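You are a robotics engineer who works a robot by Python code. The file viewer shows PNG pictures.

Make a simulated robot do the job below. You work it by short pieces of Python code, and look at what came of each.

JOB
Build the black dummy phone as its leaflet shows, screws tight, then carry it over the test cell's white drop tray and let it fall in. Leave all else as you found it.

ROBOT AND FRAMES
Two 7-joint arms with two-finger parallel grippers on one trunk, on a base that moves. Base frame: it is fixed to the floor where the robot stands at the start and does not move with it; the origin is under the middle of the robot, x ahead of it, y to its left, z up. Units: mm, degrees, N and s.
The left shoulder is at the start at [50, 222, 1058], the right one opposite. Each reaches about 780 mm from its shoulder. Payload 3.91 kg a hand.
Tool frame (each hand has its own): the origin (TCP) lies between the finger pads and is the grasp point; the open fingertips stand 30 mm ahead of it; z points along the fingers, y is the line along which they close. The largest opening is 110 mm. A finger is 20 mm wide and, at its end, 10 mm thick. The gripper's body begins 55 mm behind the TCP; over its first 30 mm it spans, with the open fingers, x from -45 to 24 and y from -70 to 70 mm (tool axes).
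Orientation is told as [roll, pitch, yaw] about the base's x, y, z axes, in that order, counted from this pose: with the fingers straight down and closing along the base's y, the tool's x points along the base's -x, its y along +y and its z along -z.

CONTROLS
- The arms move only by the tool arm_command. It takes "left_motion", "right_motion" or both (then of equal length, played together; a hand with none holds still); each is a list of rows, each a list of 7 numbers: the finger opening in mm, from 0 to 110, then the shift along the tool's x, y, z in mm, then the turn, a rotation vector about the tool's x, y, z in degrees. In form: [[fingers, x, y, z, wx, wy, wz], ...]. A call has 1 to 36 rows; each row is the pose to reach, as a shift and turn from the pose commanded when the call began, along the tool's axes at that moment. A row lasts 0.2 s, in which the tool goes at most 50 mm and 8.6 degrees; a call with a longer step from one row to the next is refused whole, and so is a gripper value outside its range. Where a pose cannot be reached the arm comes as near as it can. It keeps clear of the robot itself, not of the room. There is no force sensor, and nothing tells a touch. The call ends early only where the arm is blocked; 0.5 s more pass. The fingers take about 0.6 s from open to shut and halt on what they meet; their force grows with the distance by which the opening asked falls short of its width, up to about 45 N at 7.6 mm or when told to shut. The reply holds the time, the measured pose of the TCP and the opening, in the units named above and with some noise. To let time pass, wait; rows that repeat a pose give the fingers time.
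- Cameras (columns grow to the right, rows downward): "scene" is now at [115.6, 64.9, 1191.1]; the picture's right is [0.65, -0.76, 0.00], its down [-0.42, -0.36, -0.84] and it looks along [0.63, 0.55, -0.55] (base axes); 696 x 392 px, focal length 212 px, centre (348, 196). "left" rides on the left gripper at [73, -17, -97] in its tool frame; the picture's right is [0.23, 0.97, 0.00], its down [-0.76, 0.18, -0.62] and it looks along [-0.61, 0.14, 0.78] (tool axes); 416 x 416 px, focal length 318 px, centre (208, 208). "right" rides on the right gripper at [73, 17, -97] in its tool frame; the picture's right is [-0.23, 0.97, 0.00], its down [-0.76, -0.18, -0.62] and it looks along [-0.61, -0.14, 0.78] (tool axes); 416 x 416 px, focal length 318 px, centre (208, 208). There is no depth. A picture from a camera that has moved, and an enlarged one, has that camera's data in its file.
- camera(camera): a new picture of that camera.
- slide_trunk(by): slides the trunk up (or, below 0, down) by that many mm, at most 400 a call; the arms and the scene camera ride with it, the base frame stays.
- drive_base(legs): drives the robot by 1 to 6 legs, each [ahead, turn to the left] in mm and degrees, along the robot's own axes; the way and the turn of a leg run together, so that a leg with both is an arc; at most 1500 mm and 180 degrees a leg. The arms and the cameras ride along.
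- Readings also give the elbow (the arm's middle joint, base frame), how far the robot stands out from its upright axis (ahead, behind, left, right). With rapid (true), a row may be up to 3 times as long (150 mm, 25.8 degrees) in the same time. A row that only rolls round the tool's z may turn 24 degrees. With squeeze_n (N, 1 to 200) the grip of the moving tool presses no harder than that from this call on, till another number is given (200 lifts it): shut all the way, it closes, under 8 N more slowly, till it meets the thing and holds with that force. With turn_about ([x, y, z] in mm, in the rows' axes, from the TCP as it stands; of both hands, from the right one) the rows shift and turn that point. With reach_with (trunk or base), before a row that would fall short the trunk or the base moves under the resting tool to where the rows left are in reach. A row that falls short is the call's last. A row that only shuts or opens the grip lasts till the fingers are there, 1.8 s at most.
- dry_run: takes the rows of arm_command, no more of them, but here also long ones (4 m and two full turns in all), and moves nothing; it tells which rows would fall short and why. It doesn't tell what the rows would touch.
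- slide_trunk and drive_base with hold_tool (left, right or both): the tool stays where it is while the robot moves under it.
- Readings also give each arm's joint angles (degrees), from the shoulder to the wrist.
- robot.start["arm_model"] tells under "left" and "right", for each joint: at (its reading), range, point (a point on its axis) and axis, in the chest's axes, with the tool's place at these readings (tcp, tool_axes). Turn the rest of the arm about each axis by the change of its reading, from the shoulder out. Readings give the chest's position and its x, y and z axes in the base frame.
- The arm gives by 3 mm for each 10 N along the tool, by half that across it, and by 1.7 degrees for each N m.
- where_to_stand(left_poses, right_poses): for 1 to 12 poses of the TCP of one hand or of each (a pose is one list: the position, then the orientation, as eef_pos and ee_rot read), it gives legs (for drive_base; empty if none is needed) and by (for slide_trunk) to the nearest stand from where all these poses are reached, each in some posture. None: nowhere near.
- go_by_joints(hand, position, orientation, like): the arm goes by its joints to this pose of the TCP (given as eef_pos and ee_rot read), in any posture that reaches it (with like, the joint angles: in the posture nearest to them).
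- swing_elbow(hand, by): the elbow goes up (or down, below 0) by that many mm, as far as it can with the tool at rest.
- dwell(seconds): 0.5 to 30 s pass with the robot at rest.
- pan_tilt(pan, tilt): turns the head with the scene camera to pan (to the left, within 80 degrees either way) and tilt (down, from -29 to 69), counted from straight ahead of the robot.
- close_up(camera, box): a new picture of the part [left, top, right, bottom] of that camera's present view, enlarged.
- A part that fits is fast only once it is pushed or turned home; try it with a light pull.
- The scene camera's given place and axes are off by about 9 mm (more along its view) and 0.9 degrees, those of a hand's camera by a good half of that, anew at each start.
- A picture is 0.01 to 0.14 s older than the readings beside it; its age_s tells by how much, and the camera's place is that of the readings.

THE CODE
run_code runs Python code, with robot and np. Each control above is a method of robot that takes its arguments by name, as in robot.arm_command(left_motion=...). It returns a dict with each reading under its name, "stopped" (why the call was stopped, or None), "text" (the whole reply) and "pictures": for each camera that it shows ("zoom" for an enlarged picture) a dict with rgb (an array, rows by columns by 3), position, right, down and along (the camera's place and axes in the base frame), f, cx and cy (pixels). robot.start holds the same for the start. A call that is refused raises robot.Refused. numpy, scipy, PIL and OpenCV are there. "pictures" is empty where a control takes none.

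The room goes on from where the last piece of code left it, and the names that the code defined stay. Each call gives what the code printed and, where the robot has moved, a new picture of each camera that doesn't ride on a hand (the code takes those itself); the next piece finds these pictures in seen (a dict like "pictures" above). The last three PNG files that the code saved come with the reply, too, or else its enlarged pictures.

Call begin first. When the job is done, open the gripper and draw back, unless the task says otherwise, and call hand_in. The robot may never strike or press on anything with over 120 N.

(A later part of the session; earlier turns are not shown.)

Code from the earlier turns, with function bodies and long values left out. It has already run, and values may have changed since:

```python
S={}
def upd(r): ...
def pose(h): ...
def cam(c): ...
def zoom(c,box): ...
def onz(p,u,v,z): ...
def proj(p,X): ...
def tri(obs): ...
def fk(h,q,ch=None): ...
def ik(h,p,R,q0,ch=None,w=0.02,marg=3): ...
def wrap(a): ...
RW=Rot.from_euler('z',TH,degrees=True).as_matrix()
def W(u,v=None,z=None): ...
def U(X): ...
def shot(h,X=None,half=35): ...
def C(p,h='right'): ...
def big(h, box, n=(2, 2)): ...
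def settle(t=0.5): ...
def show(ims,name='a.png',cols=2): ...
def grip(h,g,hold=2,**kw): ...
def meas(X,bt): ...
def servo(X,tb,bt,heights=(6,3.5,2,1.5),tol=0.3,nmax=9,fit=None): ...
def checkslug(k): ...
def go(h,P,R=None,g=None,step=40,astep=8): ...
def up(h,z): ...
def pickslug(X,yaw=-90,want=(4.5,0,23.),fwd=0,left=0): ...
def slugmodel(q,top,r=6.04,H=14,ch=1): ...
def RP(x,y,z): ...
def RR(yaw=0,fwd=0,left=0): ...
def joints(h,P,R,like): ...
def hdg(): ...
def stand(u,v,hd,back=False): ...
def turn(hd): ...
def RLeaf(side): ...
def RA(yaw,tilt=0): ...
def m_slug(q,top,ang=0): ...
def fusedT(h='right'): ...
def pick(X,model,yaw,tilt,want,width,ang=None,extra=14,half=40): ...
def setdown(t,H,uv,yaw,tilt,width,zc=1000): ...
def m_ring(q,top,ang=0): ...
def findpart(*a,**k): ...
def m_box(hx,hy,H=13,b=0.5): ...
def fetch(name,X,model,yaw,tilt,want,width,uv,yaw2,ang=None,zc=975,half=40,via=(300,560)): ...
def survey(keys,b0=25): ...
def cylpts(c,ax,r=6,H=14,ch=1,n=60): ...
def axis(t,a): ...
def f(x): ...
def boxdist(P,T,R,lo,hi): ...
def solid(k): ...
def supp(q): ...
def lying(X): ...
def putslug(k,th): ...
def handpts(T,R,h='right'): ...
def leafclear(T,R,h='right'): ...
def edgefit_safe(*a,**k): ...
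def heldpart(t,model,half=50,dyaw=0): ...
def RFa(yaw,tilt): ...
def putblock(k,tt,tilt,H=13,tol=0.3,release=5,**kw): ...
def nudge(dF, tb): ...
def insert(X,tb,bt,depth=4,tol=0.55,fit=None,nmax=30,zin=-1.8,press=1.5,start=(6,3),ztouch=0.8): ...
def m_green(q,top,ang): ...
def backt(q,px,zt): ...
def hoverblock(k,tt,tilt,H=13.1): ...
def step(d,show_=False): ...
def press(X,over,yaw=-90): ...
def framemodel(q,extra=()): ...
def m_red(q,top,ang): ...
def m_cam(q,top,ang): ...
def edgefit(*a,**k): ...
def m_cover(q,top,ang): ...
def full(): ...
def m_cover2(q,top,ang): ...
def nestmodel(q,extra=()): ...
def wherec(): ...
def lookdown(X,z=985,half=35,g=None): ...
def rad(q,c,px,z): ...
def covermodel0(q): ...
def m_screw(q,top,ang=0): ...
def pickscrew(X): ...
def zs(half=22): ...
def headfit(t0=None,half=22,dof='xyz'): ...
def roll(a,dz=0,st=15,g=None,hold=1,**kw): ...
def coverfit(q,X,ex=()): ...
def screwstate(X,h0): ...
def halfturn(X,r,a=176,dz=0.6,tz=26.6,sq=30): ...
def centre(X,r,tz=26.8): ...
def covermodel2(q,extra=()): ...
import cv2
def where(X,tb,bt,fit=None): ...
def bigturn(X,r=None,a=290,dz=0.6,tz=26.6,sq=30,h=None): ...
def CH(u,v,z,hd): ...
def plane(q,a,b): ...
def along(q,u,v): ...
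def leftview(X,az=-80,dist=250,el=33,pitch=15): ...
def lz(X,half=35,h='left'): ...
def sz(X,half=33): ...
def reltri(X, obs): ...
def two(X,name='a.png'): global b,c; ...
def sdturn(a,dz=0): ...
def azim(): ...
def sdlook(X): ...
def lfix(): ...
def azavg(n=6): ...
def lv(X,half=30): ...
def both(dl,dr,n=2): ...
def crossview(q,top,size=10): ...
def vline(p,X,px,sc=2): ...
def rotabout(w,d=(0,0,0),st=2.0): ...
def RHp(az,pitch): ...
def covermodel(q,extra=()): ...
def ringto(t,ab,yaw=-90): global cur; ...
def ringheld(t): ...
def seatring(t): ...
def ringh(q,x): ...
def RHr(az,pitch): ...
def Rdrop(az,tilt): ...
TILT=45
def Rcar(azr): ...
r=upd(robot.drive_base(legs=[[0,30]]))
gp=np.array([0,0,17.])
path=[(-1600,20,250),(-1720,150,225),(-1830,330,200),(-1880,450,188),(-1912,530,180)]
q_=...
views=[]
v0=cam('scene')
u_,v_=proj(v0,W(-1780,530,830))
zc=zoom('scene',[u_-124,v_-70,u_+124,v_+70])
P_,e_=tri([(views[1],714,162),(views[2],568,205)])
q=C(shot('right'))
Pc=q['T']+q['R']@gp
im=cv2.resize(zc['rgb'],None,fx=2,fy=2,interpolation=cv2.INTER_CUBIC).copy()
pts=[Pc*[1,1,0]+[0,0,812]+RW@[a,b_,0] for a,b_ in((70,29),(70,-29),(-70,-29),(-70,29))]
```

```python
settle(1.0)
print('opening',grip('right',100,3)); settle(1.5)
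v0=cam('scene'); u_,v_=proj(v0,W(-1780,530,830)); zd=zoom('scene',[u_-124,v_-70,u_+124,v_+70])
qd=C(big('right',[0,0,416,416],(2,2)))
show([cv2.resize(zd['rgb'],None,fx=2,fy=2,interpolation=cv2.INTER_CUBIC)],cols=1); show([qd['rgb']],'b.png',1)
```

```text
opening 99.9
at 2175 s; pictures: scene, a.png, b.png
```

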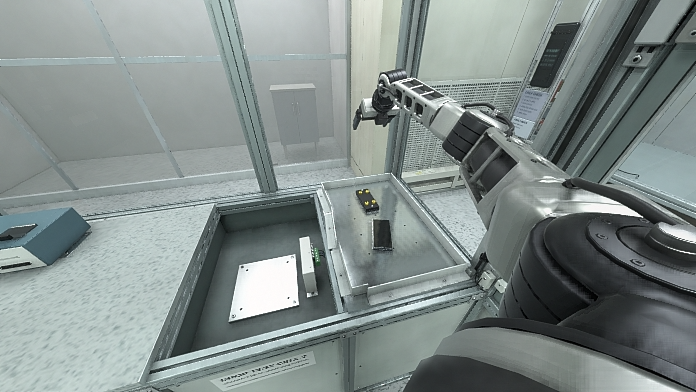

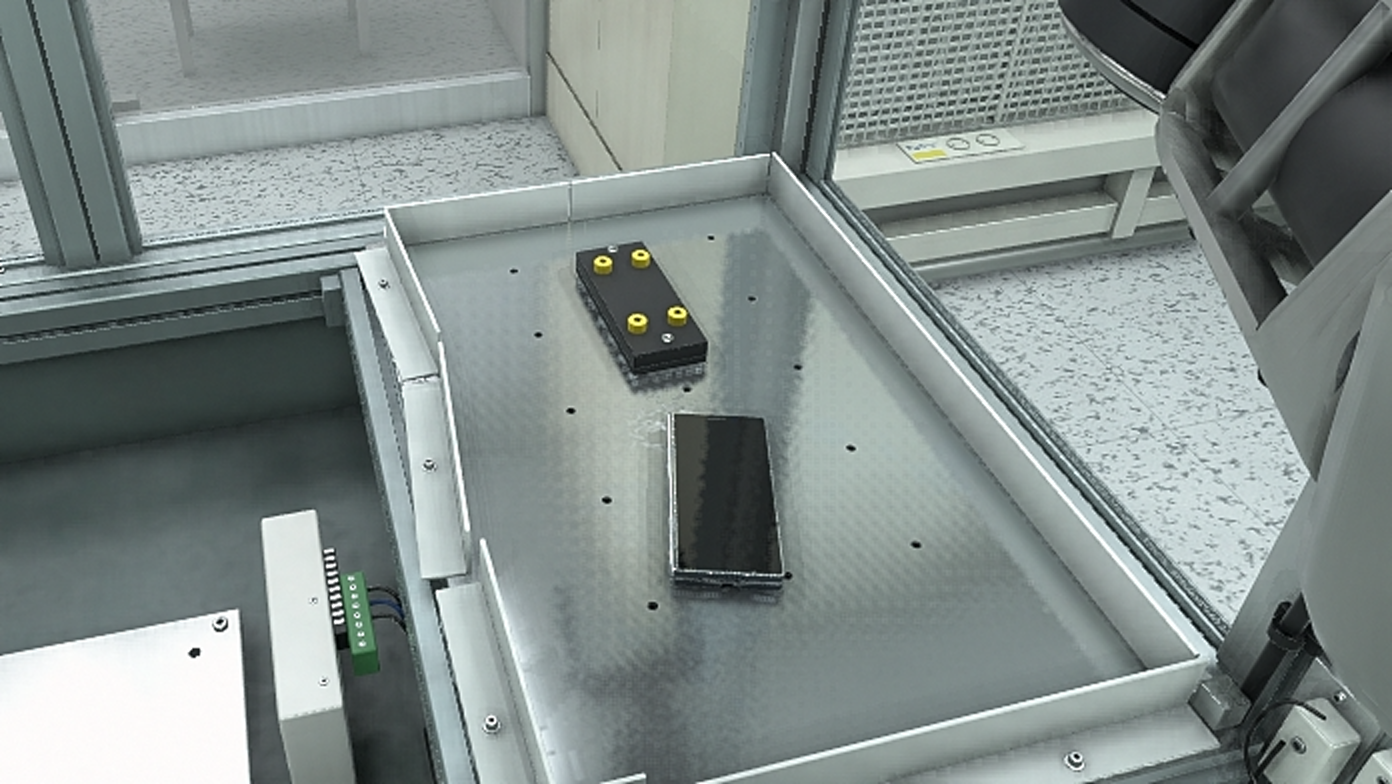

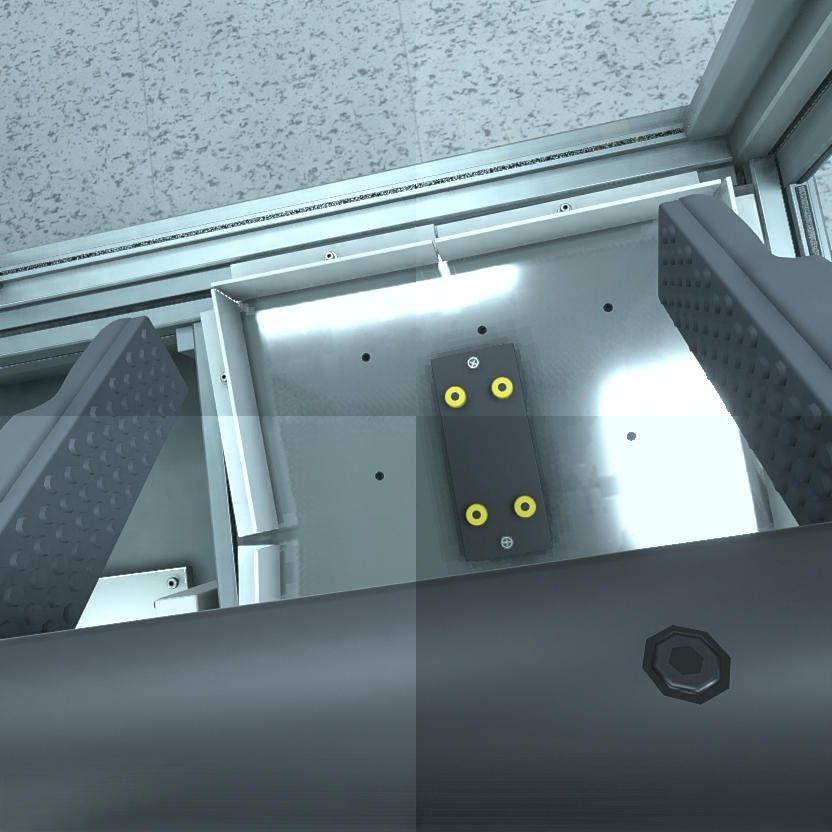

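```python
zr=zoom('right',[185,162,310,287]); u_,v_=proj(v0,W(-1905,530,822)); ze=zoom('scene',[u_-35,v_-20,u_+35,v_+20])
for u_,v_,az in path[-2::-1]:
    R=Rdrop(az,TILT); go('right',W(u_,v_,1135)-R@gp,R,step=40,astep=7); assert U(S['right_elbow'])[1]<630
go('right',RP(440,90,1120),Rcar(65),step=40)
r=upd(robot.drive_base(legs=[[0,float(wrap(180-hdg()))]])); print(r.get('stopped'),hdg(),U(S['right_elbow']),S['stands out'])
r=upd(robot.drive_base(legs=[[-350,0]])); print(r.get('stopped'),U(S['chest position']),hdg())
go('right',RP(390,-60,930),Rcar(65),step=40); print(U(S['right_elbow']),S['right_opening'],S['left_opening'])
upd(robot.pan_tilt(pan=-10,tilt=25))
show([cv2.resize(zr['rgb'],None,fx=2,fy=2,interpolation=cv2.INTER_CUBIC),ze['rgb']])
```

```text
!! off by 5.6 [-1710.35   163.59  1149.1 ] [82.9, 52.6, -69.8, 94.2, -112.6, 64.0, 27.1]
None -179.57487278274178 [-1404.96   555.48  1188.9 ] [506.0, 293.0, 563.0, 367.0]
None [-718.79  248.43 1224.4 ] -180.194637801734
[-933.21  690.55 1117.7 ] 99.9 59.9
at 2194 s; pictures: scene, a.png
```

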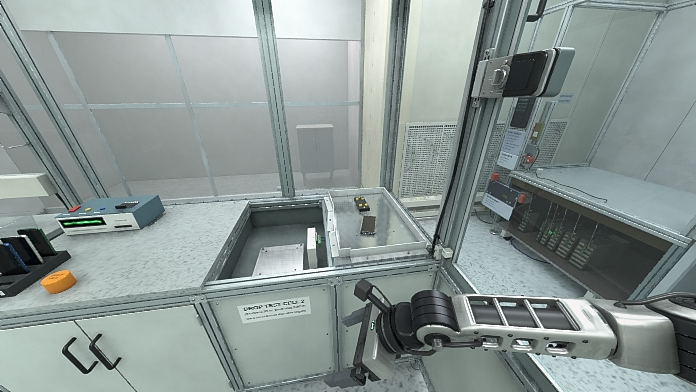

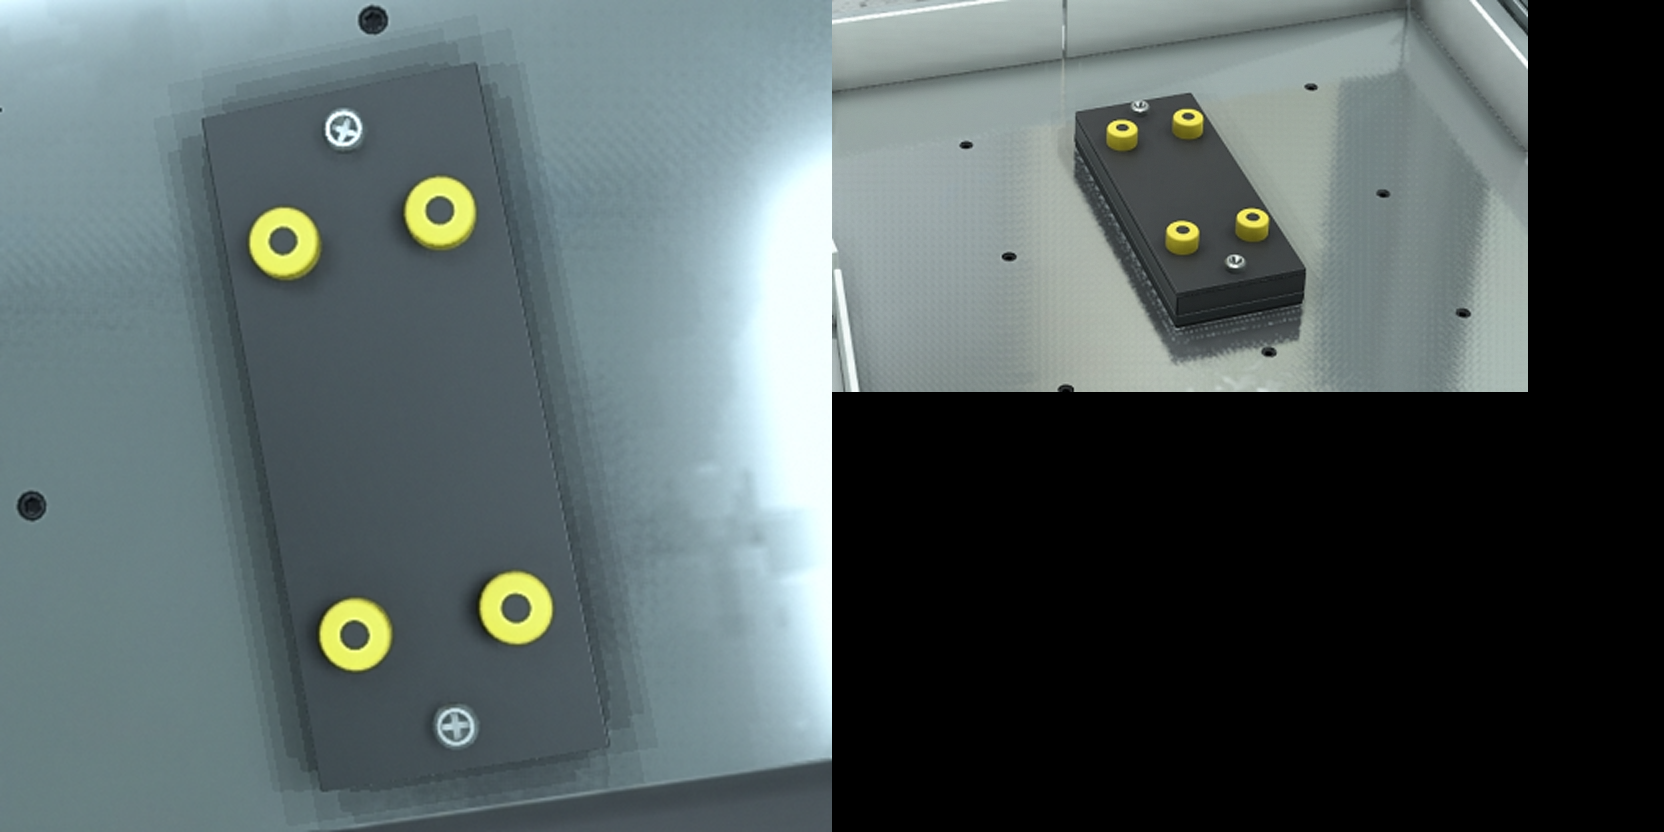

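```python
print('pose error',pose('right')[0]-RP(390,-60,930),S['stands out'],'outer edge v',U(S['chest position'])[1]+S['stands out'][3])
go('right',RP(440,110,1000),Rcar(65),step=25); print(U(S['right_elbow']),S['stands out'])
upd(robot.pan_tilt(pan=-70,tilt=30)); v1=cam('scene')
upd(robot.pan_tilt(pan=-10,tilt=25)); v2=cam('scene'); u_,v_=proj(v2,W(-1780,530,830)); zf=zoom('scene',[u_-80,v_-45,u_+80,v_+45])
show([v1['rgb'],zf['rgb']])
```

```text
pose error [-2.05 -0.35 -1.1 ] [457.0, 293.0, 562.0, 503.0] outer edge v 751.9963251601299
[-1035.52   542.12  1111.9 ] [506.0, 293.0, 562.0, 348.0]
at 2200 s; pictures: scene, a.png
```

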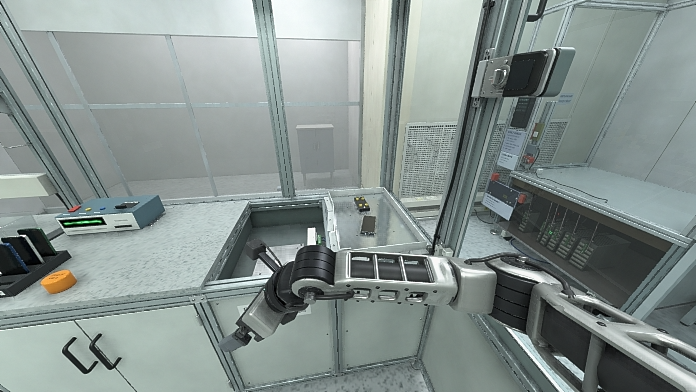

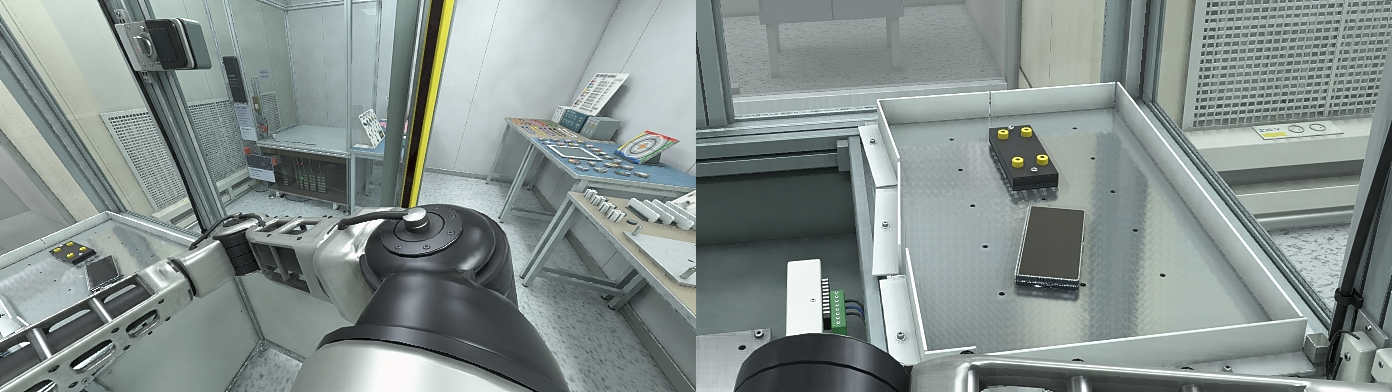

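Request:
hand_in()

```text
Handed in.
```

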